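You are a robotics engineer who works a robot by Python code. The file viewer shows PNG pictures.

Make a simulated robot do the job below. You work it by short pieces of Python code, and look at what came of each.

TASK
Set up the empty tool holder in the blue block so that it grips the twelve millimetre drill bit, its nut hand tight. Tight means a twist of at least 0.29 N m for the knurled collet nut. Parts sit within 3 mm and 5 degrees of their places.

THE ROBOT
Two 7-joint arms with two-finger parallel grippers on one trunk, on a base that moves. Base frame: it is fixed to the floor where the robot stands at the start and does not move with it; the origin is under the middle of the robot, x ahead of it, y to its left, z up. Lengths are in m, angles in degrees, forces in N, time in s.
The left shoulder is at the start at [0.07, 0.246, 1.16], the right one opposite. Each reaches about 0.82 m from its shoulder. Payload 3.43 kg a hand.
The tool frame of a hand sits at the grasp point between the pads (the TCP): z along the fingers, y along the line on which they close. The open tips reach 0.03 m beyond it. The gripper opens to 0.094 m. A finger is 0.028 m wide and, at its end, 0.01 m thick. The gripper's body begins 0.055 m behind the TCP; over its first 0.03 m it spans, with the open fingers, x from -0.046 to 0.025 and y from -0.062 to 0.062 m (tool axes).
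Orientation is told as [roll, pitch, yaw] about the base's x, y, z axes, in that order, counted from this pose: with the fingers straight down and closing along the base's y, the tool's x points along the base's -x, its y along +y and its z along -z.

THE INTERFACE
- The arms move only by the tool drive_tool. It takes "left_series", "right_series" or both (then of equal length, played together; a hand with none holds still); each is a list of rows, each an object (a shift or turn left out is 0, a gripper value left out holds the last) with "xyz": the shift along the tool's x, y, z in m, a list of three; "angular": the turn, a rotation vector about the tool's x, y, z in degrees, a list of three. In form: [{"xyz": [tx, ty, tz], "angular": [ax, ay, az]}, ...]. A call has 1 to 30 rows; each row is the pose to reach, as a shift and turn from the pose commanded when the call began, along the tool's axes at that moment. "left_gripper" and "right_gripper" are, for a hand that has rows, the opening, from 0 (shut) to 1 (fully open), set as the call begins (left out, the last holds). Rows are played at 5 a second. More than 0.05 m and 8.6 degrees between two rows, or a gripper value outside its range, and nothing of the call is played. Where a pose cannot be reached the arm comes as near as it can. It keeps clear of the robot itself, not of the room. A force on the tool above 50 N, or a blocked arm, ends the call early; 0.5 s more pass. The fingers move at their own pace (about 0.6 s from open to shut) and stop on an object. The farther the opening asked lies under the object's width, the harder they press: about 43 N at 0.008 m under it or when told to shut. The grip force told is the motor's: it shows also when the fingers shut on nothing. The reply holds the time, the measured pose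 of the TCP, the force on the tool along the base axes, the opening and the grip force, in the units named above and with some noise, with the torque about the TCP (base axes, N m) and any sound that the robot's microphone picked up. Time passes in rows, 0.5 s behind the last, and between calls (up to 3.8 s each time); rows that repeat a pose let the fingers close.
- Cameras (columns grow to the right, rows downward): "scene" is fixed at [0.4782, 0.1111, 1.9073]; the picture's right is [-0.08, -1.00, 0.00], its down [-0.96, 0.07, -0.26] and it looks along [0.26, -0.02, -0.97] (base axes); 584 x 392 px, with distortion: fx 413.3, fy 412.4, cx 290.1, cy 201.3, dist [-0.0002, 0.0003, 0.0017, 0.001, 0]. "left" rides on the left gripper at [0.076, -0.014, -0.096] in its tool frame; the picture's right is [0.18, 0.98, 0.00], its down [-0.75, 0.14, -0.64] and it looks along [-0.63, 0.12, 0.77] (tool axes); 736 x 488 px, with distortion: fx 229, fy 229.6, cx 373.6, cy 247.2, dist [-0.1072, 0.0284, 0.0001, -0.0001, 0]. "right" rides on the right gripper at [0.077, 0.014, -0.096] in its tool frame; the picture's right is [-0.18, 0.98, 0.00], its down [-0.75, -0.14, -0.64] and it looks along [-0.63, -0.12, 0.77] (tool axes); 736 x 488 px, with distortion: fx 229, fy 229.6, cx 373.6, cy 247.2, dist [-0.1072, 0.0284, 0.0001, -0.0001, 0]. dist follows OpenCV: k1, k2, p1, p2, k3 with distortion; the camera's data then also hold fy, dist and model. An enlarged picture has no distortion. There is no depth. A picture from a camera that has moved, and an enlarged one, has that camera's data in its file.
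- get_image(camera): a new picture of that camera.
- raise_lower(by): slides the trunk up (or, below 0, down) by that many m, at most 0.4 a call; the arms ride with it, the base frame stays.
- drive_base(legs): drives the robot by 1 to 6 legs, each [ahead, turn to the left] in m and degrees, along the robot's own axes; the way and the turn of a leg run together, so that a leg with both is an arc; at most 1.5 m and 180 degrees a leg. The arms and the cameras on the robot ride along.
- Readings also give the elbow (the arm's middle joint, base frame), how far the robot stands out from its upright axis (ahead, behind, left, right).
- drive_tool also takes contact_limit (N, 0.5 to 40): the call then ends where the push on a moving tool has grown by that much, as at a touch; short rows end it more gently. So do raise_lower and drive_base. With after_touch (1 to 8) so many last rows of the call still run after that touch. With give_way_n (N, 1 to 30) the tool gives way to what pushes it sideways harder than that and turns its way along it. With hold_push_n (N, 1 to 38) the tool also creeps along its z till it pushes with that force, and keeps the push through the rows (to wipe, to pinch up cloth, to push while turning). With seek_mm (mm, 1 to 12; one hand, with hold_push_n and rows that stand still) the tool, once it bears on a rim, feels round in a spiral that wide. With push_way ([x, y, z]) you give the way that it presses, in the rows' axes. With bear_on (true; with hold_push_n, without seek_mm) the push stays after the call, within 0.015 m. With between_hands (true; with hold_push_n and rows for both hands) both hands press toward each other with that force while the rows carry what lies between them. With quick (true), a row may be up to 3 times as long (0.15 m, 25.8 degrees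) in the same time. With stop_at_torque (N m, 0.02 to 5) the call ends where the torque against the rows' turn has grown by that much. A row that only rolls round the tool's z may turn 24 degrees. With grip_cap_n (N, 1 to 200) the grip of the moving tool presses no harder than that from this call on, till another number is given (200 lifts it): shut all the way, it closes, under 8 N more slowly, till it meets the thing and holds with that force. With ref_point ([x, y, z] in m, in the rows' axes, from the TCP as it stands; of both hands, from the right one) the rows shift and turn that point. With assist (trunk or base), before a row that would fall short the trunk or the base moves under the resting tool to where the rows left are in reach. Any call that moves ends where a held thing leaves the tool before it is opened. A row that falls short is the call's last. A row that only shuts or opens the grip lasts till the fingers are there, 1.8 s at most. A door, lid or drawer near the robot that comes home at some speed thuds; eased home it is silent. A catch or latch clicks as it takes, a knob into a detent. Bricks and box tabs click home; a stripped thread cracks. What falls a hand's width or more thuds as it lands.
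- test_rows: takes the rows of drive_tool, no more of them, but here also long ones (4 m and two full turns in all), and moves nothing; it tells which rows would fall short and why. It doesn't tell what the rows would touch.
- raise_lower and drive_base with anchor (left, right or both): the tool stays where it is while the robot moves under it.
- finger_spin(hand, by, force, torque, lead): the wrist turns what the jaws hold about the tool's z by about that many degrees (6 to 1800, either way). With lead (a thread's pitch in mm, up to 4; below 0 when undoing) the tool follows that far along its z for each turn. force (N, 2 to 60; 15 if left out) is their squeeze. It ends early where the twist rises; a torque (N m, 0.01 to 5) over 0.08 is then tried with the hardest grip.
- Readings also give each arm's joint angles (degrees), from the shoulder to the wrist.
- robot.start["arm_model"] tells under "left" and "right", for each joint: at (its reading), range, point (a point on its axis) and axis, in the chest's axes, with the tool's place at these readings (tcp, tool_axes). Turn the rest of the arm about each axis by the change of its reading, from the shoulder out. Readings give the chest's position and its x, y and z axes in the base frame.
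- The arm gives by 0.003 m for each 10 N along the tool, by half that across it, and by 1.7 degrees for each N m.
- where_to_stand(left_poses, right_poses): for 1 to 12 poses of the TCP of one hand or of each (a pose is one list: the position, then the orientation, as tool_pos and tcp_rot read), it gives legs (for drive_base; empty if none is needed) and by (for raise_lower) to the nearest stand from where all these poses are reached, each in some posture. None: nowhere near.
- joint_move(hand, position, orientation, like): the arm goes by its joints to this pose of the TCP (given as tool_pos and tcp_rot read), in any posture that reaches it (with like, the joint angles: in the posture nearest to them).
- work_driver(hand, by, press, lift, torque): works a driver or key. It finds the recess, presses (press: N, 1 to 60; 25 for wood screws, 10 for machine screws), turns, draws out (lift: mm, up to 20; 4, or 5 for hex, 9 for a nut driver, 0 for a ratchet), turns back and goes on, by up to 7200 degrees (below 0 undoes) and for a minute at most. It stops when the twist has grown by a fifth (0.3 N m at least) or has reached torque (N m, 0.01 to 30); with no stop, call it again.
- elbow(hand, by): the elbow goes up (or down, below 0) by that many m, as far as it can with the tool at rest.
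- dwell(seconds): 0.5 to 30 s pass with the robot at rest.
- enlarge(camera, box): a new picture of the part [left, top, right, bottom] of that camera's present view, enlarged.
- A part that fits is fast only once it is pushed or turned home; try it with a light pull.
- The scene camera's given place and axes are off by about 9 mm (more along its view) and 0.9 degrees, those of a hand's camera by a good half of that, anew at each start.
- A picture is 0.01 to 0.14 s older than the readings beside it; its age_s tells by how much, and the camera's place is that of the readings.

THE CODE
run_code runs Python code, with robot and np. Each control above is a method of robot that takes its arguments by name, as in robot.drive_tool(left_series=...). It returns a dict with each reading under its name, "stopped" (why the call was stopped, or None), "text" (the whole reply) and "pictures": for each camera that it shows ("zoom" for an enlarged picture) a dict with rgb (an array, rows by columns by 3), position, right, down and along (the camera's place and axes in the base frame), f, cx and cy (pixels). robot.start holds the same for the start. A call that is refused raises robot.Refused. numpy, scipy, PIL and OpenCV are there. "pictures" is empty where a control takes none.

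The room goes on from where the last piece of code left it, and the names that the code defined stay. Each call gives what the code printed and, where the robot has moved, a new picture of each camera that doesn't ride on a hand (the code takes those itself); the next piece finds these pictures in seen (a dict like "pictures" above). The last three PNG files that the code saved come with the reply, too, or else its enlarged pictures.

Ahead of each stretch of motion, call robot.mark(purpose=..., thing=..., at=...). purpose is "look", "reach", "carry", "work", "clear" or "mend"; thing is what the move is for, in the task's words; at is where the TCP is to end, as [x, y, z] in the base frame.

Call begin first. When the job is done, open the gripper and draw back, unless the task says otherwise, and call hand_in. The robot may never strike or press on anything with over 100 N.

Request:
begin()

```text
The code runs in /workdir/runs/start0.
time: 0.0
left_tool_pos: [0.5236, 0.2504, 1.1347]
left_tcp_rot: [0.0, 0.0, 0.1]
left_ft_force: [1.0, 0.3, -0.1]
left_moment: [-0.01, 0.01, 0.0]
left_width: 0.0941
left_gripper_force: 0.1
left_joint angles: [158.8, 7.4, 5.8, 90.8, 13.8, -81.6, 29.6]
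left_elbow: [0.2012, 0.2814, 1.4191]
right_tool_pos: [0.4013, -0.1352, 1.1492]
right_tcp_rot: [0.0, 0.1, -0.1]
right_ft_force: [-0.5, 0.1, -0.2]
right_moment: [0.02, 0.02, -0.01]
right_width: 0.0942
right_gripper_force: 0.1
right_joint angles: [144.2, 41.1, 61.8, 113.7, 97.0, 104.0, -151.7]
right_elbow: [0.2203, -0.4163, 1.3425]
trunk travel left (down, up): [-0.74, 0.1]
robot x, y, heading: [0.0005, 0.0019, 0.2]
stands out: [0.58, 0.272, 0.335, 0.491]
chest position: [-0.0004, 0.0005, 1.1595]
chest axes: [[1.0, 0.0, -0.0001], [0.0, 1.0, 0.0], [0.0001, 0.0, 1.0]]
at 0 s; pictures: scene
```

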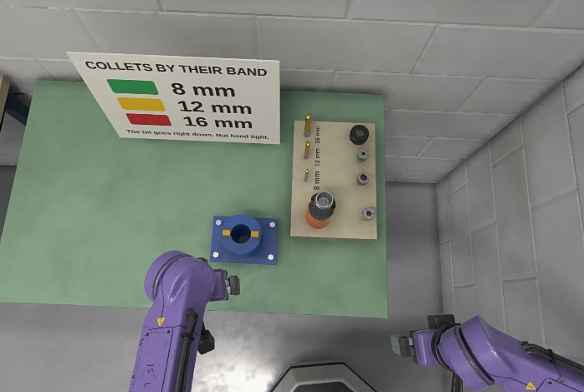

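```python
print(robot.start.keys())
print(robot.start['arm_model'])
from PIL import Image
def save(p,name): Image.fromarray(p['rgb']).save(name)
a=robot.enlarge(camera='scene',box=[280,105,390,245]); print(a['text']); save(a['pictures']['zoom'],'a.png')
b=robot.enlarge(camera='scene',box=[200,200,290,275]); save(b['pictures']['zoom'],'b.png')
c=robot.enlarge(camera='scene',box=[60,40,290,150]); save(c['pictures']['zoom'],'c.png')
print({k:v for k,v in a['pictures']['zoom'].items() if k!='rgb'}, a['pictures']['zoom']['rgb'].shape)
```

```text
dict_keys(['stopped', 'text', 'time', 'left_tool_pos', 'left_tcp_rot', 'left_ft_force', 'left_moment', 'left_width', 'left_gripper_force', 'left_joint angles', 'left_elbow', 'right_tool_pos', 'right_tcp_rot', 'right_ft_force', 'right_moment', 'right_width', 'right_gripper_force', 'right_joint angles', 'right_elbow', 'trunk travel left (down, up)', 'robot x, y, heading', 'stands out', 'chest position', 'chest axes', 'pictures', 'arm_model'])
{'left': {'at': [158.82, 7.36, 5.77, 90.77, 13.78, -81.58, 29.59], 'range': [[-66.0, 170.0], [-23.0, 147.0], [-147.0, 147.0], [2.0, 144.0], [-164.0, 164.0], [-164.0, 164.0], [-172.0, 172.0]], 'point': [[0.0698, 0.1771, 0.0001], [0.0698, 0.2463, 0.0001], [0.101, 0.2574, 0.0804], [0.2012, 0.2804, 0.2575], [0.3115, 0.2734, 0.2463], [0.5224, 0.2503, 0.1645], [0.5225, 0.2503, 0.1095]], 'axis': [[0.0, -1.0, 0.0], [-0.9325, 0.0, 0.3612], [-0.3582, -0.1282, -0.9248], [0.0477, 0.9867, -0.1552], [-0.9276, 0.1014, 0.3597], [-0.4276, -0.753, 0.5002], [-0.0003, 0.0002, 1.0]], 'slides': [False, False, False, False, False, False, False], 'tcp': [0.5225, 0.2503, -0.0255], 'tool_axes': [[-1.0, -0.0001, -0.0003], [-0.0001, 1.0, -0.0002], [0.0003, -0.0002, -1.0]]}, 'right': {'at': [144.19, 41.15, 61.8, 113.71, 97.05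, 104.01, -151.68], 'range': [[-66.0, 170.0], [-23.0, 147.0], [-147.0, 147.0], [2.0, 144.0], [-164.0, 164.0], [-164.0, 164.0], [-172.0, 172.0]], 'point': [[0.0698, -0.1771, 0.0001], [0.0698, -0.2463, 0.0001], [0.1081, -0.3034, 0.0531], [0.2188, -0.4171, 0.1827], [0.2912, -0.3337, 0.1943], [0.4014, -0.1353, 0.1788], [0.4014, -0.1353, 0.1238]], 'axis': [[0.0, -1.0, 0.0], [0.811, 0.0, -0.585], [0.4405, -0.658, 0.6107], [-0.5328, 0.3559, 0.7678], [0.4844, 0.8722, -0.0681], [-0.4107, 0.7624, -0.5], [0.0003, 0.0003, -1.0]], 'slides': [False, False, False, False, False, False, False], 'tcp': [0.4015, -0.1353, -0.0112], 'tool_axes': [[-1.0, 0.0, -0.0003], [0.0, 1.0, 0.0003], [0.0003, 0.0003, -1.0]]}}
2.79 times; it has an f, cx and cy of its own
{'position': array([0.4782, 0.1111, 1.9073]), 'right': array([-0.0762, -0.9971,  0.    ]), 'down': array([-0.9637,  0.0737, -0.2565]), 'along': array([ 0.2557, -0.0195, -0.9665]), 'f': 1152.0, 'cx': 166.8, 'cy': 269.3, 'age_s': 0.074} (391, 584, 3)
at 0 s; pictures: a.png, b.png, c.png
```

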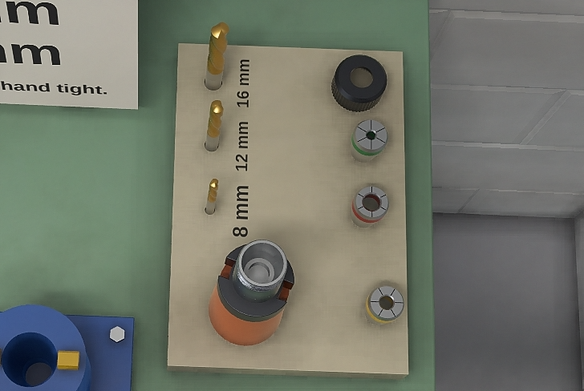

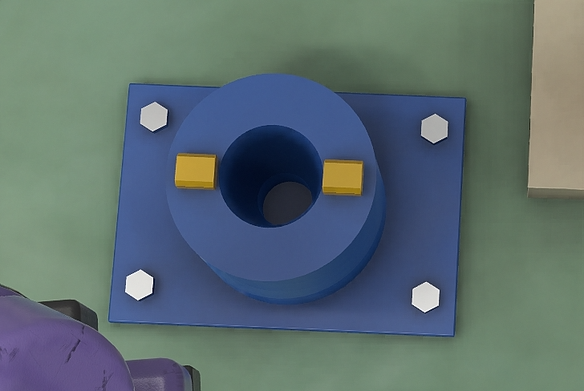

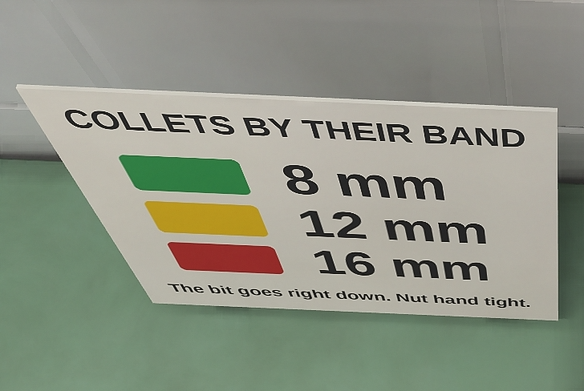

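```python
a=robot.enlarge(camera='scene',box=[290,180,385,240]); save(a['pictures']['zoom'],'a.png')
L0=robot.get_image(camera='left'); R0=robot.get_image(camera='right')
save(L0['pictures']['left'],'b.png'); save(R0['pictures']['right'],'c.png')
print({k:v for k,v in R0['pictures']['right'].items() if k!='rgb'})
print({k:v for k,v in L0['pictures']['left'].items() if k!='rgb'})
print({k:v for k,v in robot.start['pictures']['scene'].items() if k!='rgb'})
print(R0['text'])
```

```text
{'position': array([ 0.3235, -0.1227,  1.2452]), 'right': array([1.836e-01, 9.830e-01, 5.000e-04]), 'down': array([ 0.7533, -0.141 ,  0.6424]), 'along': array([ 0.6316, -0.1175, -0.7664]), 'f': 229.0, 'cx': 373.6, 'cy': 247.2, 'fy': 229.6, 'dist': array([-1.072e-01,  2.840e-02,  1.000e-04, -1.000e-04,  0.000e+00]), 'model': 'radial', 'age_s': 0.017}
{'position': array([0.4457, 0.2369, 1.2314]), 'right': array([-1.837e-01,  9.830e-01, -5.000e-04]), 'down': array([0.7528, 0.141 , 0.643 ]), 'along': array([ 0.6321,  0.1178, -0.7659]), 'f': 229.0, 'cx': 373.6, 'cy': 247.2, 'fy': 229.6, 'dist': array([-1.072e-01,  2.840e-02,  1.000e-04, -1.000e-04,  0.000e+00]), 'model': 'radial', 'age_s': 0.035}
{'position': array([0.4782, 0.1111, 1.9073]), 'right': array([-0.0762, -0.9971,  0.    ]), 'down': array([-0.9637,  0.0737, -0.2565]), 'along': array([ 0.2557, -0.0195, -0.9665]), 'f': 413.3, 'cx': 290.1, 'cy': 201.3, 'fy': 412.4, 'dist': array([-0.0002,  0.0003,  0.0017,  0.001 ,  0.    ]), 'model': 'radial', 'age_s': 0.074}
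taken
at 0 s; pictures: a.png, b.png, c.png
```

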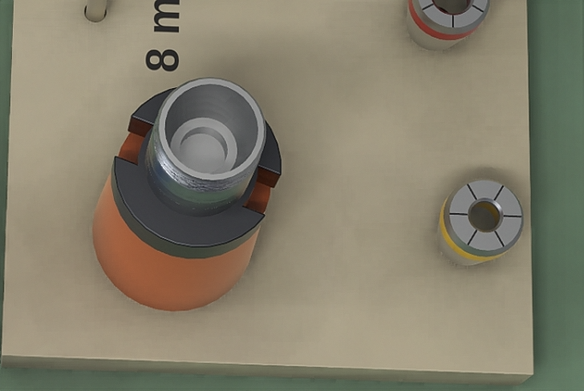

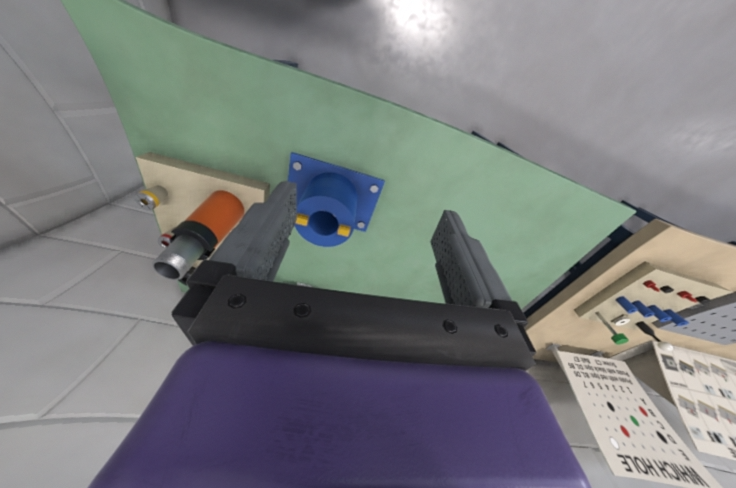

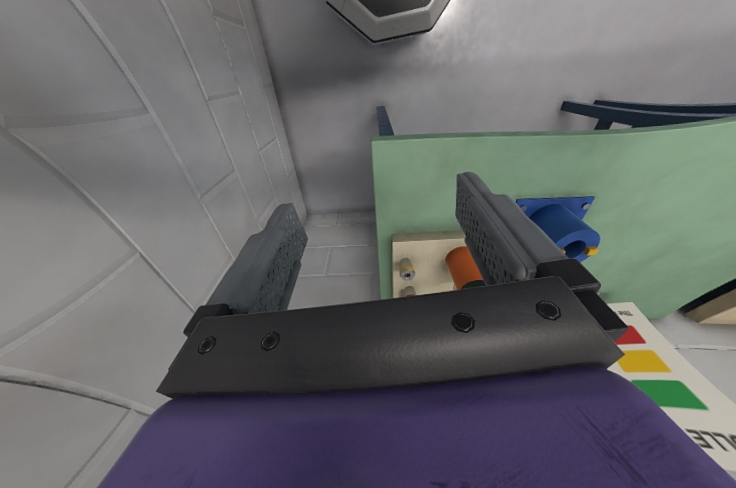

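```python
import cv2
def zoom(cam,box,name=None):
    r=robot.enlarge(camera=cam,box=box); p=r['pictures']['zoom']
    if name: save(p,name)
    return p
def ray(p,u,v):
    if 'dist' in p:
        K=np.array([[p['f'],0,p['cx']],[0,p.get('fy',p['f']),p['cy']],[0,0,1]])
        x,y=cv2.undistortPointsIter(np.array([[[u,v]]],float),K,np.array(p['dist']),None,None,(3,100,1e-9))[0,0]
    else:
        x=(u-p['cx'])/p['f']; y=(v-p['cy'])/p['f']
    d=np.array(p['along'])+x*np.array(p['right'])+y*np.array(p['down'])
    return np.array(p['position'],float),d/np.linalg.norm(d)
def tri(*rs):
    A=np.zeros((3,3));b=np.zeros(3)
    for o,d in rs:
        M=np.eye(3)-np.outer(d,d);A+=M;b+=M@o
    X=np.linalg.solve(A,b)
    return X,[np.linalg.norm(np.cross(X-o,d)) for o,d in rs]
def onz(r,z):
    o,d=r; return o+d*(z-o[2])/d[2]
def proj(p,X):
    X=np.atleast_2d(X)-p['position']
    z=X@p['along']; x=X@p['right']/z; y=X@p['down']/z
    if 'dist' in p:
        k1,k2,p1,p2,k3=p['dist']; r2=x*x+y*y; s=1+k1*r2+k2*r2**2+k3*r2**3
        x,y=x*s+2*p1*x*y+p2*(r2+2*x*x), y*s+p1*(r2+2*y*y)+2*p2*x*y
    return np.c_[p['cx']+p['f']*x,p['cy']+p.get('fy',p['f'])*y]
Lb=zoom('left',[270,140,400,255],'a.png')
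Lt=zoom('left',[125,145,285,295],'b.png')
Rt=zoom('right',[370,180,610,310],'c.png')
print(Lb['rgb'].shape,Lt['rgb'].shape,Rt['rgb'].shape)
Sb=b['pictures']['zoom']; Sh=a['pictures']['zoom']
```

```text
(486, 736, 3) (486, 736, 3) (486, 736, 3)
at 0 s; pictures: a.png, b.png, c.png
```

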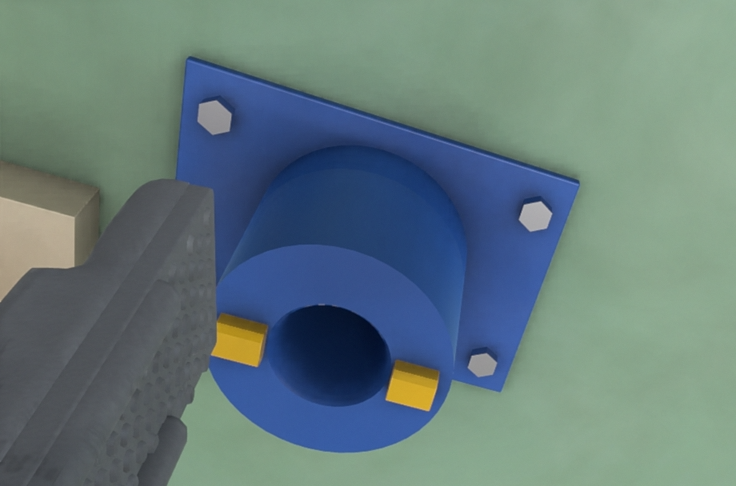

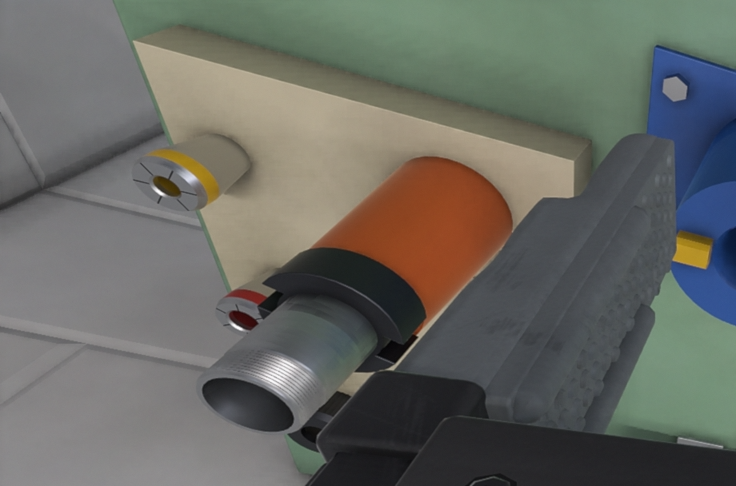

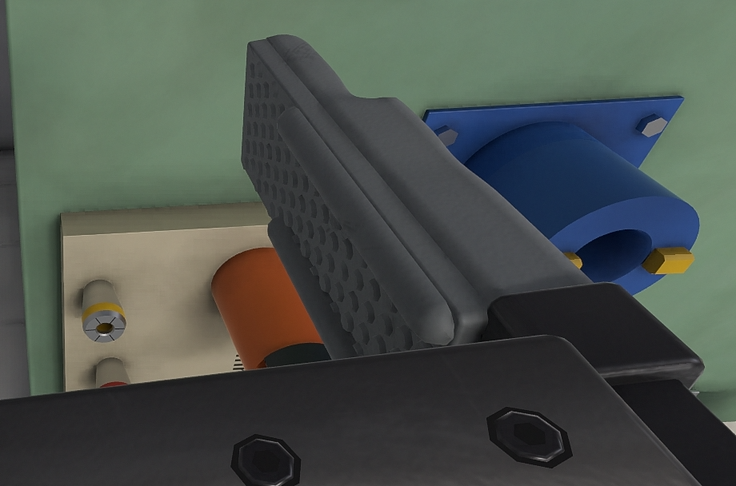

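```python
np.set_printoptions(precision=4,suppress=True)
pts={'boltNL':[(Sb,139,285),(Lb,535,216),(Rt,654,127)],
'boltNR':[(Sb,425,297),(Lb,214,117),(Rt,447,136)],
'boltFL':[(Sb,153,117),(Lb,482,364)],
'hole':[(Sb,270,176),(Lb,330,355),(Rt,616,256)],
'keyL':[(Sb,195,170),(Lb,412,388),(Rt,674,263)],
'ycol':[(Sh,485,215),(Lt,166,186),(Rt,105,328)],
'holder':[(Sh,212,128),(Lt,248,403)],
'trayNR':[(Sh,533,373),(Lt,134,41),(Rt,62,236)]}
for k,v in pts.items():
    rs=[ray(*q) for q in v]
    print(k,tri(*rs)[0],np.array(tri(*rs)[1]), 'LR',tri(*rs[1:]) if len(rs)>2 else '')
S1=zoom('scene',[295,108,385,168],'a.png')
S2=zoom('scene',[295,140,385,200],'b.png')
```

```text
boltNL [0.6282 0.282  0.8465] [0.0097 0.0103 0.0035] LR (array([0.619 , 0.2713, 0.8579]), [np.float64(0.00271433521233201), np.float64(0.00271433521233187)])
boltNR [0.6095 0.1421 0.8476] [0.0105 0.0091 0.0042] LR (array([0.6025, 0.1358, 0.8545]), [np.float64(0.0024437238994022715), np.float64(0.002443723899402316)])
boltFL [0.713  0.2707 0.8479] [0.0108 0.0108] LR 
hole [0.6574 0.2071 0.9378] [0.0098 0.01   0.0043] LR (array([0.6458, 0.1993, 0.9465]), [np.float64(0.0017550527261861644), np.float64(0.0017550527261861438)])
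keyL [0.6632 0.2396 0.9431] [0.0096 0.0102 0.0031] LR (array([0.6516, 0.2303, 0.9522]), [np.float64(0.0011660977966156299), np.float64(0.001166097796615582)])
ycol [ 0.6908 -0.1119  0.9089] [0.012  0.0084 0.005 ] LR (array([ 0.685 , -0.1166,  0.9117]), [np.float64(0.0020116862726790885), np.float64(0.0020116862726788686)])
holder [0.7006 0.0123 1.0384] [0.0092 0.0092] LR 
trayNR [ 0.6321 -0.1334  0.8646] [0.0126 0.0076 0.0061] LR (array([ 0.6276, -0.139 ,  0.8665]), [np.float64(0.0012444248385718073), np.float64(0.0012444248385718969)])
at 0 s; pictures: a.png, b.png
```

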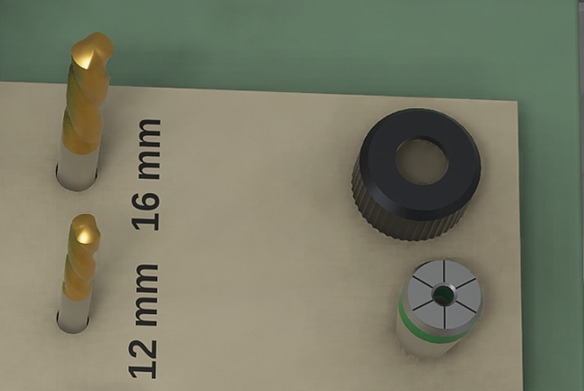

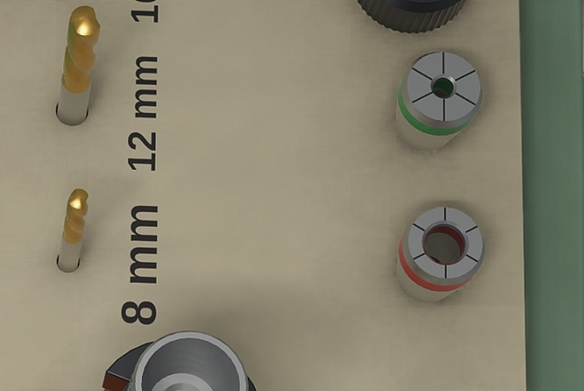

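```python
S=robot.start['pictures']['scene']
for n,(p,u,v,z) in {'tabR':(S,387,317,.847),'tabL':(S,0,301,.847),'hole':(Sb,270,176,.946),'ycol':(Sh,485,215,.911),'holder':(Sh,212,128,1.04),
 'nut':(S1,421,161,.90),'bit12base':(S1,73,320,.866),'bit16':(S1,78,173,.866),'bit8':(S2,68,263,.866),'signR':(S,279,143,.847),'signL':(S,120,137,.847),'trayNR':(Sh,533,373,.866)}.items():
    print(n,onz(ray(p,u,v),z))
# bit top
b0=onz(ray(S1,73,320),.866)
for z in [.92,.94,.95,.96,.97,.98]: print(z,onz(ray(S1,86,226),z)-b0)
R=R0['pictures']['right'];L=L0['pictures']['left']
print('table corner',onz(ray(R,372,139),.847))
print('base front',tri(ray(S,349,362),ray(R,374,42)),tri(ray(S,291,364),ray(R,431,30)))
print('leg',onz(ray(R,380,107),0),onz(ray(R,563,105),0))
print(tri(ray(S,279,60),(onz(ray(S,279,143),.847),np.array([0,0,1.]))))
P=[[.69,.005,1.03,0,0,-20],[.69,.005,1.16,0,0,-20],[.646,.2,1.16,0,0,-6],[.646,.2,1.02,0,0,-6],[.685,-.117,.92,0,0,0],[.89,-.11,.9,0,0,0],[.85,.03,.95,0,0,0],[.85,.03,1.1,0,0,0]]
print(robot.where_to_stand(right_poses=P)['text'])
print(robot.where_to_stand(left_poses=P)['text'])
```

```text
tabR [ 0.4456 -0.126   0.847 ]
tabL [0.5576 0.832  0.847 ]
hole [0.6624 0.2137 0.946 ]
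ycol [ 0.6967 -0.1012  0.911 ]
holder [0.7071 0.0186 1.04  ]
nut [ 0.918  -0.1071  0.9   ]
bit12base [0.8731 0.0376 0.866 ]
bit16 [0.9384 0.0298 0.866 ]
bit8 [0.808  0.0451 0.866 ]
signR [0.9274 0.1076 0.847 ]
signL [0.9794 0.5462 0.847 ]
trayNR [ 0.6383 -0.1222  0.866 ]
0.92 [ 0.0186 -0.0047  0.054 ]
0.94 [ 0.0102 -0.0032  0.074 ]
0.95 [ 0.0061 -0.0024  0.084 ]
0.96 [ 0.0019 -0.0016  0.094 ]
0.97 [-0.0023 -0.0008  0.104 ]
0.98 [-0.0065  0.      0.114 ]
table corner [ 0.4222 -0.1436  0.847 ]
base front (array([ 0.2527, -0.1086,  0.1175]), [np.float64(0.008079858118197307), np.float64(0.008079858118197307)]) (array([0.2509, 0.1266, 0.0357]), [np.float64(0.010238045978506886), np.float64(0.010238045978506825)])
leg [ 0.4914 -0.1219  0.    ] [0.6184 0.7809 0.    ]
(array([0.9273, 0.1025, 1.2373]), [np.float64(0.005042101325311625), np.float64(0.005042101325311617)])
legs: [[0.0, 31.0], [0.4373, 0.0], [0.0, -31.0]]
by: 0.0
legs: [[0.0, -26.6], [0.1677, 0.0], [0.0, -33.4]]
by: 0.0
at 0 s; pictures: scene
```

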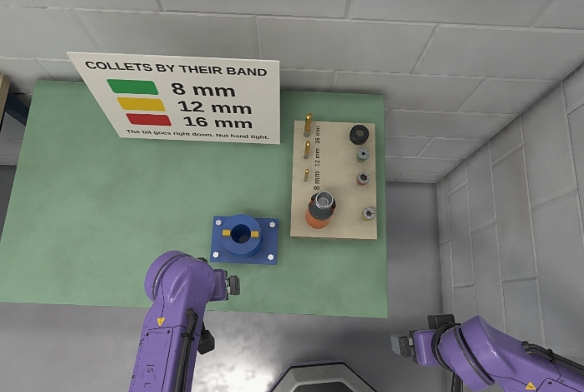

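```python
from scipy.spatial.transform import Rotation as Rot
from scipy.optimize import least_squares
AM=robot.start['arm_model']['right']
R00=np.diag([-1.,1,-1])
def Rtool(rpy): return Rot.from_euler('xyz',rpy,degrees=True).as_matrix()@R00
def fk(q):
    Rm=np.eye(3);t=np.zeros(3);P=[]
    for i in range(7):
        a=np.array(AM['axis'][i]);a/=np.linalg.norm(a);p=np.array(AM['point'][i])
        P.append(Rm@p+t)
        Ri=Rot.from_rotvec(a*np.radians(q[i]-AM['at'][i])).as_matrix()
        t=Rm@(p-Ri@p)+t;Rm=Rm@Ri
    return Rm@np.array(AM['tcp'])+t,Rm@np.array(AM['tool_axes']).T,P
def ik(pos,yaw,base,q0):
    Rb=Rot.from_euler('z',base[2],degrees=True).as_matrix()
    p=Rb.T@(np.array(pos)-[base[0],base[1],1.16]);Rt_=Rb.T@Rtool([0,0,yaw])
    def f(q):
        a,b,_=fk(q);return np.r_[(a-p)*1000,Rot.from_matrix(b@Rt_.T).as_rotvec()*300,(q-q0)[:6]*0.01]
    r=least_squares(f,q0);return r.x,np.linalg.norm(r.fun[:6]),Rb@fk(r.x)[2][3]+[base[0],base[1],1.16]
for hd in [35,45]:
    Rr=.16/np.radians(hd);base=(Rr*np.sin(np.radians(hd)),Rr*(1-np.cos(np.radians(hd))),hd);print(base)
    q=np.array(AM['at'])
    for n,p,y in [('holder',[.69,.005,1.025],-40),('up',[.69,.005,1.14],-40),('blk',[.646,.2,1.13],-22),('blk',[.646,.2,1.0],-22),('col',[.685,-.117,.92],-30),('blk',[.646,.2,1.05],-30),('bit',[.865,.025,.95],-30),('blk',[.646,.2,1.15],-30),('nut',[.91,-.12,.9],-35),('blk',[.646,.2,1.05],-30)]:
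        q,e,el=ik(p,y,base,q);print(n,q.round(0),round(e,2),el.round(2))
Sz={}
Sz['holder']=zoom('scene',[275,178,371,242]);Sz['ycol']=zoom('scene',[322,180,418,244]);Sz['block']=zoom('scene',[196,206,292,270])
Rz0={'ycol':zoom('right',[350,220,470,300],'a.png'),'block':zoom('right',[500,185,620,265],'b.png')}
Lz0={'holder':zoom('left',[135,200,255,285],'c.png'),'ycol':zoom('left',[110,160,210,230])}
```

```text
(np.float64(0.15023318414202988), np.float64(0.04736834100941533), 35)
holder [ 144.   78.   41.  120.   66.  109. -102.] 0.0 [ 0.56 -0.31  1.21]
up [ 155.   71.   46.  112.   70.  126. -113.] 0.0 [ 0.56 -0.29  1.26]
blk [ 131.   38.   65.   96.   86.  108. -107.] 0.0 [ 0.6  -0.13  1.31]
blk [118.  40.  62. 104.  81.  91. -94.] 0.0 [ 0.62 -0.13  1.26]
col [ 103.  106.   70.  126.   50.  104. -127.] 0.0 [ 0.47 -0.38  1.14]
blk [106.  44.  83. 102.  65. 113. -94.] 0.0 [ 0.63 -0.13  1.22]
bit [  96.   59.   78.   74.   63.  102. -132.] 0.0 [ 0.62 -0.21  1.17]
blk [ 118.   40.   84.   94.   68.  125. -104.] 0.0 [ 0.62 -0.13  1.27]
nut [  92.   68.   74.   62.   69.   93. -145.] 0.0 [ 0.61 -0.25  1.16]
blk [110.  44.  79. 102.  69. 110. -93.] 0.0 [ 0.63 -0.14  1.23]
(np.float64(0.144050610585137), np.float64(0.05966771657248906), 45)
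holder [ 120.  103.   73.  127.   45.  131. -118.] 0.0 [ 0.55 -0.29  1.13]
up [ 122.   94.   90.  119.   29.  165. -142.] 0.0 [ 0.58 -0.27  1.16]
blk [ 101.   60.  103.  108.   48.  142. -117.] 0.0 [ 0.65 -0.11  1.2 ]
blk [  84.   64.  101.  115.   50.  119. -103.] 0.0 [ 0.65 -0.13  1.15]
col [  87.  125.   83.  129.   56.   97. -131.] 0.0 [ 0.45 -0.35  1.16]
blk [103.  64.  88. 114.  59. 120. -95.] 0.0 [ 0.65 -0.13  1.19]
bit [  94.   80.   82.   84.   58.  104. -134.] 0.0 [ 0.62 -0.21  1.16]
blk [ 118.   59.   86.  106.   60.  134. -105.] 0.0 [ 0.64 -0.12  1.24]
nut [  97.   87.   70.   69.   67.   94. -147.] 0.0 [ 0.6  -0.24  1.16]
blk [114.  63.  76. 114.  66. 113. -93.] 0.0 [ 0.64 -0.13  1.22]
at 0 s; pictures: a.png, b.png, c.png
```

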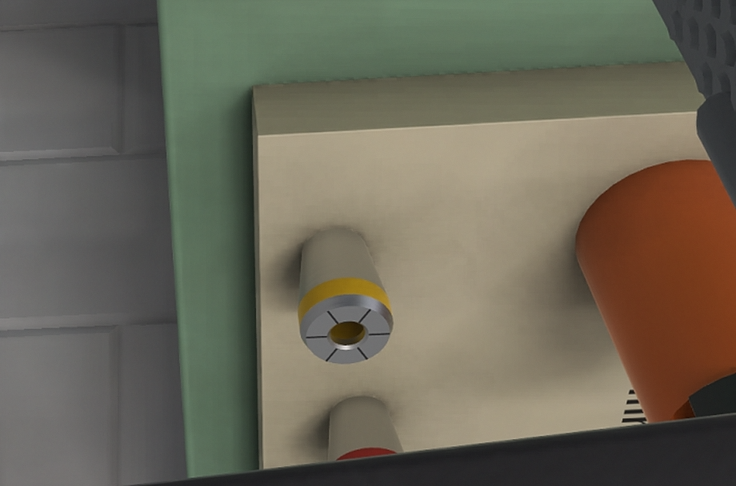

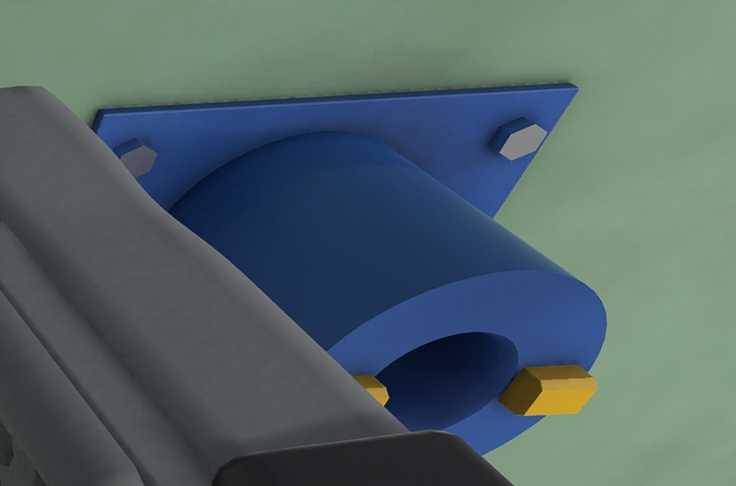

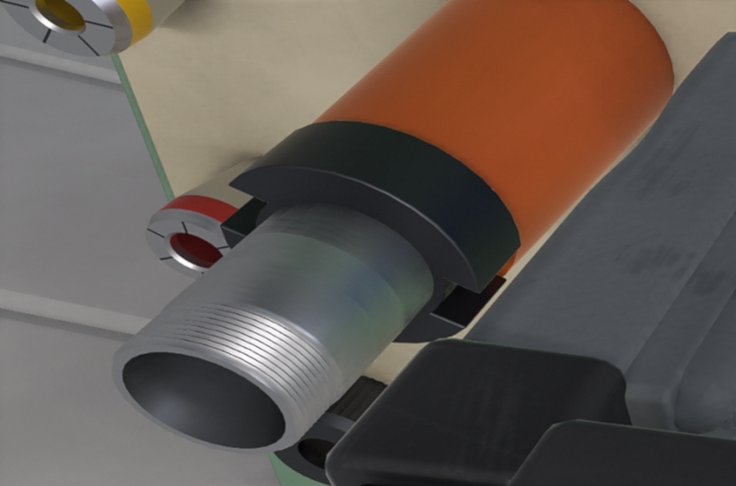

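```python
robot.mark(purpose='reach',thing='tool holder',at=[0.556,0.167,1.149])
r=robot.drive_base(legs=[[0.16,35]]);print(r['text'])
V={'v0':dict(full=R0['pictures']['right'],reads=[robot.start,R0,L0])}
def snap(name,n=6,out='a.png'):
    rs=[robot.get_image(camera='right') for i in range(n)]
    V[name]=dict(full=rs[-1]['pictures']['right'],pics=[x['pictures']['right'] for x in rs])
    P=np.array([x['pictures']['right']['position'] for x in rs])
    print(name,'cam',P.mean(0),P.std(0))
    if out: save(V[name]['full'],out)
    return rs[-1]
x=snap('v1');print(x.keys())
```

```text
time: 2.8
left_tool_pos: [0.431, 0.5544, 1.135]
left_tcp_rot: [0.0, 0.0, 35.3]
left_ft_force: [-0.3, 0.7, -0.9]
left_moment: [0.03, 0.03, 0.01]
left_width: 0.0941
left_gripper_force: 0.1
left_joint angles: [158.8, 7.3, 5.8, 90.7, 13.8, -81.6, 29.6]
left_elbow: [0.1519, 0.3928, 1.419]
right_tool_pos: [0.5554, 0.1692, 1.1488]
right_tcp_rot: [0.0, 0.0, 35.3]
right_ft_force: [-0.4, -0.2, -0.1]
right_moment: [0.01, 0.01, 0.01]
right_width: 0.0942
right_gripper_force: 0.0
right_joint angles: [144.2, 41.2, 61.8, 113.8, 97.0, 104.0, -151.7]
right_elbow: [0.569, -0.1667, 1.3416]
trunk travel left (down, up): [-0.74, 0.1]
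robot x, y, heading: [0.153, 0.0462, 35.5]
stands out: [0.579, 0.272, 0.334, 0.492]
chest position: [0.1495, 0.0465, 1.1616]
chest axes: [[0.8147, 0.5799, 0.0004], [-0.5799, 0.8147, 0.0004], [-0.0001, -0.0005, 1.0]]
v1 cam [0.4837 0.1347 1.2458] [0. 0. 0.]
dict_keys(['stopped', 'text', 'taken', 'pictures'])
at 3 s; pictures: scene, a.png
```

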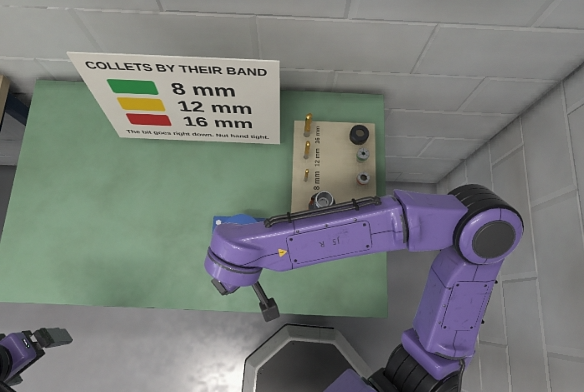

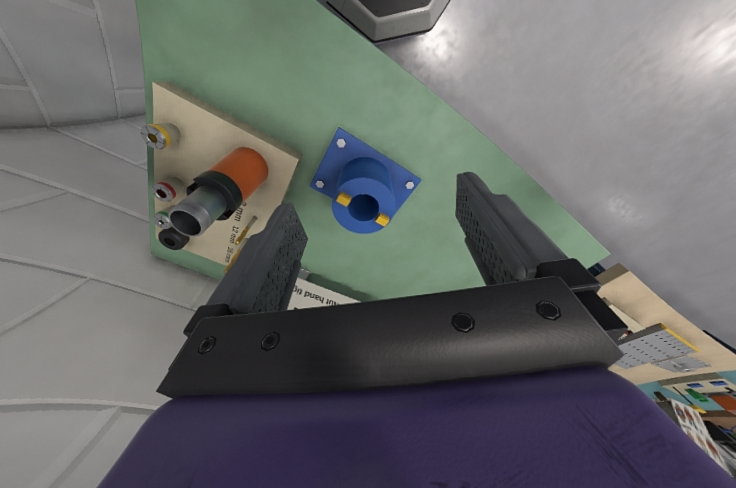

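```python
V['v1']['block']=zoom('right',[290,122,445,240],'a.png')
V['v1']['holder']=zoom('right',[150,140,300,245],'b.png')
V['v1']['tray']=zoom('right',[130,70,310,280],'c.png')
for k in ['full','block','holder','tray']: print({a:b for a,b in V['v1'][k].items() if a!='rgb'})
```

```text
{'position': array([0.4837, 0.1347, 1.2458]), 'right': array([-0.4198,  0.9077,  0.001 ]), 'down': array([0.6952, 0.3208, 0.6433]), 'along': array([ 0.5836,  0.2707, -0.7657]), 'f': 229.0, 'cx': 373.6, 'cy': 247.2, 'fy': 229.6, 'dist': array([-0.1072,  0.0284,  0.0001, -0.0001,  0.    ]), 'model': 'radial', 'age_s': 0.041}
{'position': array([0.4837, 0.1347, 1.2458]), 'right': array([-0.4198,  0.9077,  0.001 ]), 'down': array([0.6952, 0.3208, 0.6433]), 'along': array([ 0.5836,  0.2707, -0.7657]), 'f': 902.0, 'cx': 393.7, 'cy': 514.8, 'age_s': 0.041}
{'position': array([0.4837, 0.1347, 1.2458]), 'right': array([-0.4198,  0.9077,  0.001 ]), 'down': array([0.6952, 0.3208, 0.6433]), 'along': array([ 0.5836,  0.2707, -0.7657]), 'f': 959.8, 'cx': 1041.7, 'cy': 495.5, 'age_s': 0.041}
{'position': array([0.4837, 0.1347, 1.2458]), 'right': array([-0.4198,  0.9077,  0.001 ]), 'down': array([0.6952, 0.3208, 0.6433]), 'along': array([ 0.5836,  0.2707, -0.7657]), 'f': 479.3, 'cx': 718.1, 'cy': 410.9, 'age_s': 0.041}
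at 3 s; pictures: a.png, b.png, c.png
```

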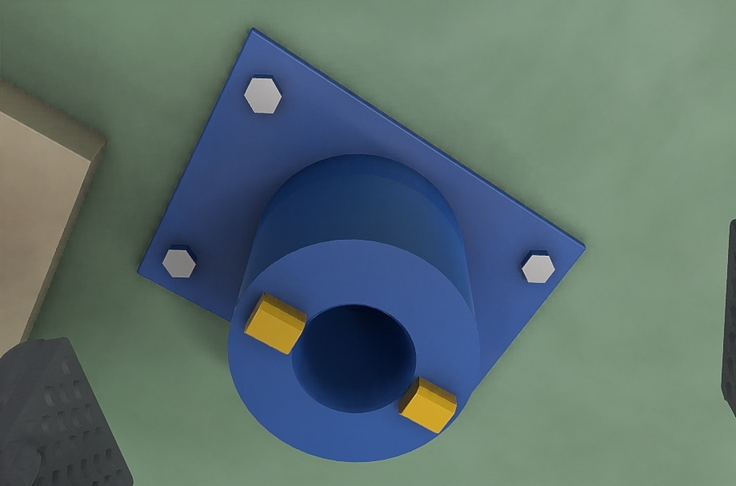

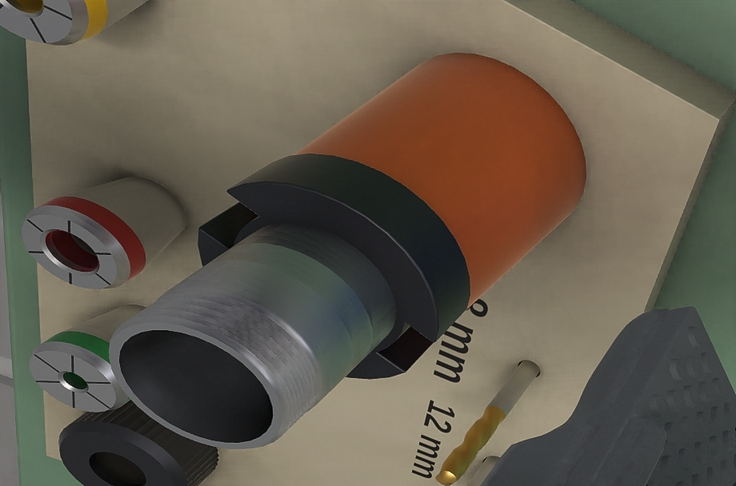

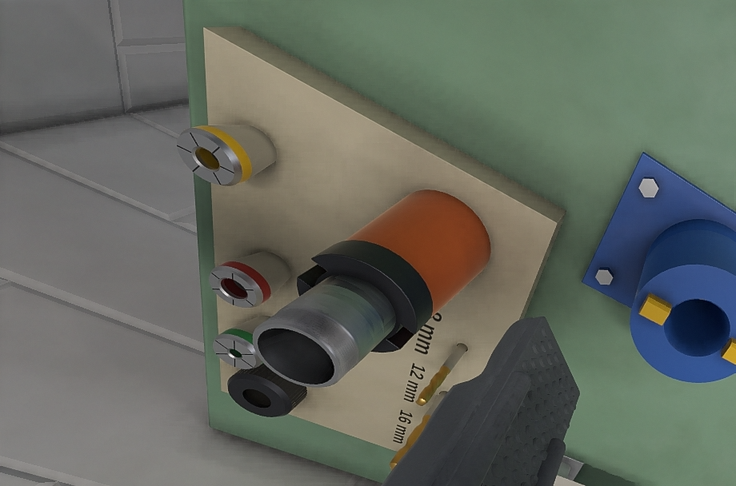

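```python
from scipy.interpolate import splprep,splev
cmd=dict(p=np.array([0.5550,0.1685,1.1493]),R=Rtool([0,0,35.3]))
LOG=[]
def rows_of(poses):
    return [dict(xyz=(cmd['R'].T@(p-cmd['p'])).tolist(),angular=Rot.from_matrix(cmd['R'].T@Rm).as_rotvec(degrees=True).tolist()) for p,Rm in poses]
def path(wps,v=0.035,w=7.5,blend=0.02):
    # wps: (x,y,z,yaw[,roll,pitch]); eased, corners rounded
    e0=Rot.from_matrix(cmd['R']@R00.T).as_euler('xyz',degrees=True)
    W=[np.r_[cmd['p'],e0[2],e0[0],e0[1]]]+[np.r_[q,[0,0]][:6] for q in wps];W=np.array(W,float)
    c=[max(np.linalg.norm(b[:3]-a[:3])/v,np.linalg.norm(b[3:]-a[3:])/w,1e-3) for a,b in zip(W,W[1:])]
    s=np.r_[0,np.cumsum(c)];N=2000;ss=np.linspace(0,s[-1],N)
    D=np.c_[[np.interp(ss,s,W[:,k]) for k in range(6)]].T
    h=min(int(blend/v/s[-1]*N),N//3)
    if len(W)>2 and h>1:
        E=np.r_[2*D[0]-D[h:0:-1],D,2*D[-1]-D[-2:-h-2:-1]];k=np.ones(2*h+1)/(2*h+1)
        D=np.c_[[np.convolve(E[:,j],k,'valid') for j in range(6)]].T
    for n in range(2,60):
        vel=np.minimum(1,np.minimum(np.arange(n)+.7,n-np.arange(n)-.3)/2.2)
        if vel.sum()>=s[-1]:break
    t=np.cumsum(vel)/vel.sum()*s[-1]
    Q=np.c_[[np.interp(t,ss,D[:,k]) for k in range(6)]].T
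    return [(q[:3],Rtool([q[4],q[5],q[3]])) for q in Q]
def show(r):
    print('t',r['time'],'stopped',r['stopped']);print(' pos',r['right_tool_pos'],r['right_tcp_rot'],'cmd',cmd['p'],'\n F',r['right_ft_force'],'M',r['right_moment'],'w',r['right_width'],r['right_gripper_force'],'\n q',r['right_joint angles'],'chest',r['chest position'])
def play(poses,g=None,**kw):
    if g is not None: kw['right_gripper']=g
    r=robot.drive_tool(right_series=rows_of(poses),**kw)
    if r['stopped'] or 'hold_push_n' in kw or 'give_way_n' in kw:
        cmd['p']=np.array(r['right_tool_pos']);cmd['R']=Rtool(r['right_tcp_rot']);print(r['text'])
    else: cmd['p'],cmd['R']=poses[-1][0].copy(),poses[-1][1].copy()
    LOG.append((cmd['p'].copy(),cmd['R'].copy(),r));show(r);return r
ps=path([(0.66,0.045,1.125,-22),(0.692,0.005,1.095,-40)])
print(len(ps),robot.test_rows(right_series=rows_of(ps))['text'])
robot.mark(purpose='reach',thing='tool holder',at=[0.692,0.005,1.095])
r=play(ps);print(r['pictures'].keys())
snap('v2',1)
```

```text
12 every row is in reach
t 5.6 stopped None
 pos [0.6927, 0.0059, 1.0934] [0.1, 0.0, -39.8] cmd [0.692 0.005 1.095] 
 F [-0.8, 0.7, -1.2] M [0.03, 0.03, 0.05] w 0.0942 0.1 
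 q [154.3, 74.1, 40.6, 116.0, 69.4, 117.8, -108.6] chest [0.1506, 0.0466, 1.1618]
dict_keys([])
v2 cam [0.6407 0.0658 1.1889] [0. 0. 0.]
at 6 s; pictures: scene, a.png
```

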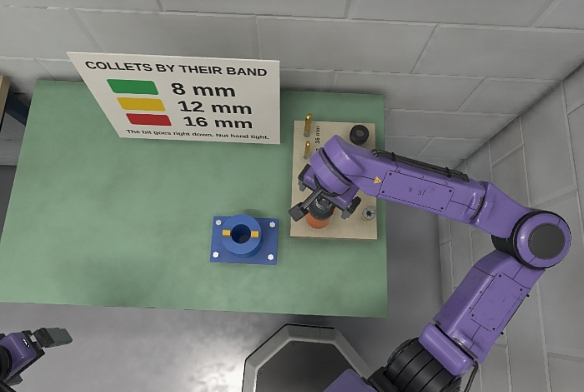

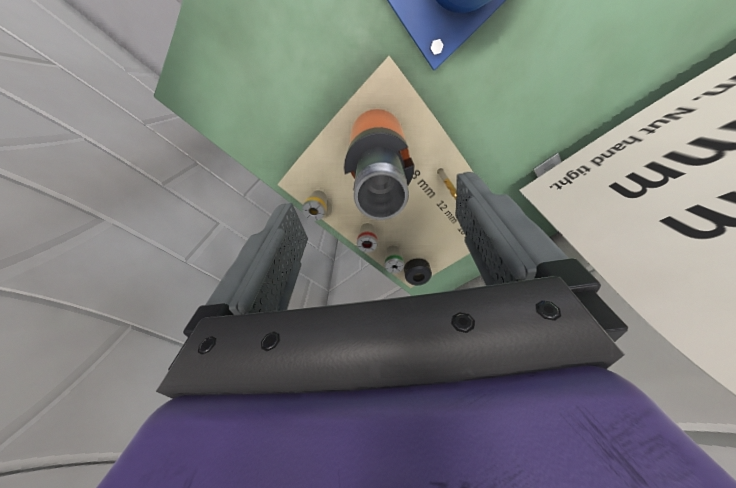

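```python
V['v2']['r']=r
V['v2']['holder']=zoom('right',[310,125,450,220],'a.png')
V['v2']['tray']=zoom('right',[270,170,460,298],'b.png')
V['v2']['block']=zoom('right',[360,0,480,80],'c.png')
print({a:b for a,b in V['v2']['full'].items() if a!='rgb'})
```

```text
{'position': array([0.6407, 0.0658, 1.1889]), 'right': array([0.7709, 0.637 , 0.0019]), 'down': array([ 0.4872, -0.5916,  0.6424]), 'along': array([ 0.4104, -0.4942, -0.7664]), 'f': 229.0, 'cx': 373.6, 'cy': 247.2, 'fy': 229.6, 'dist': array([-0.1072,  0.0284,  0.0001, -0.0001,  0.    ]), 'model': 'radial', 'age_s': 0.045}
at 6 s; pictures: a.png, b.png, c.png
```

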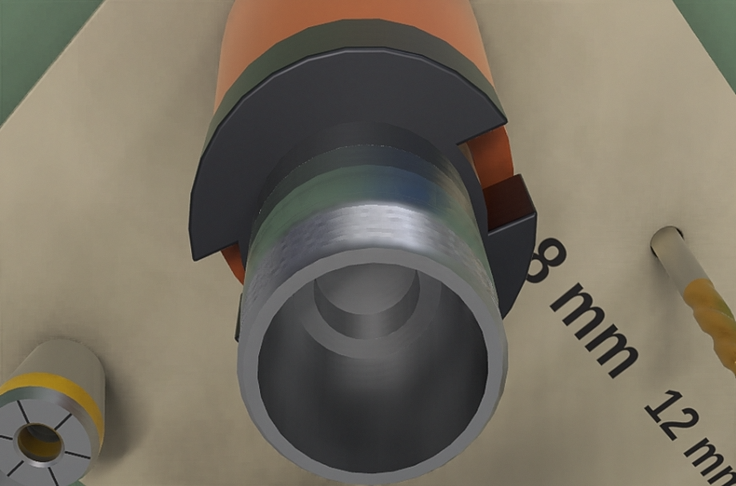

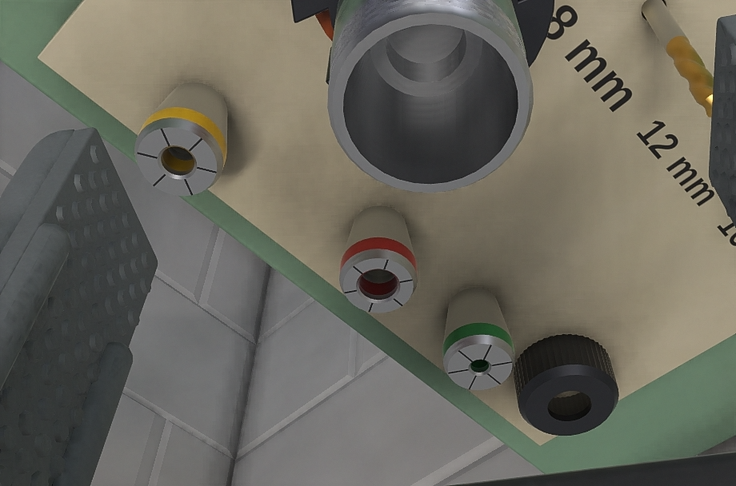

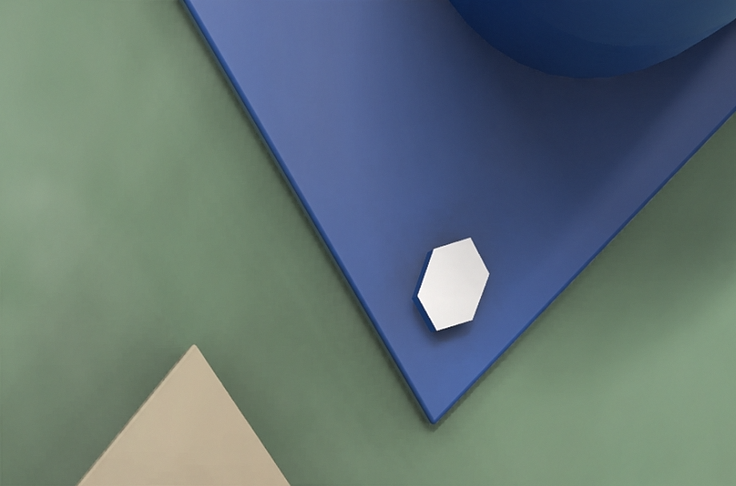

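```python
V['v2']['fa']=zoom('right',[220,190,340,270],'a.png')
V['v2']['fb']=zoom('right',[420,160,540,240],'b.png')
V['v2']['wide']=zoom('right',[140,20,540,310],'c.png')
```

```text
at 6 s; pictures: a.png, b.png, c.png
```

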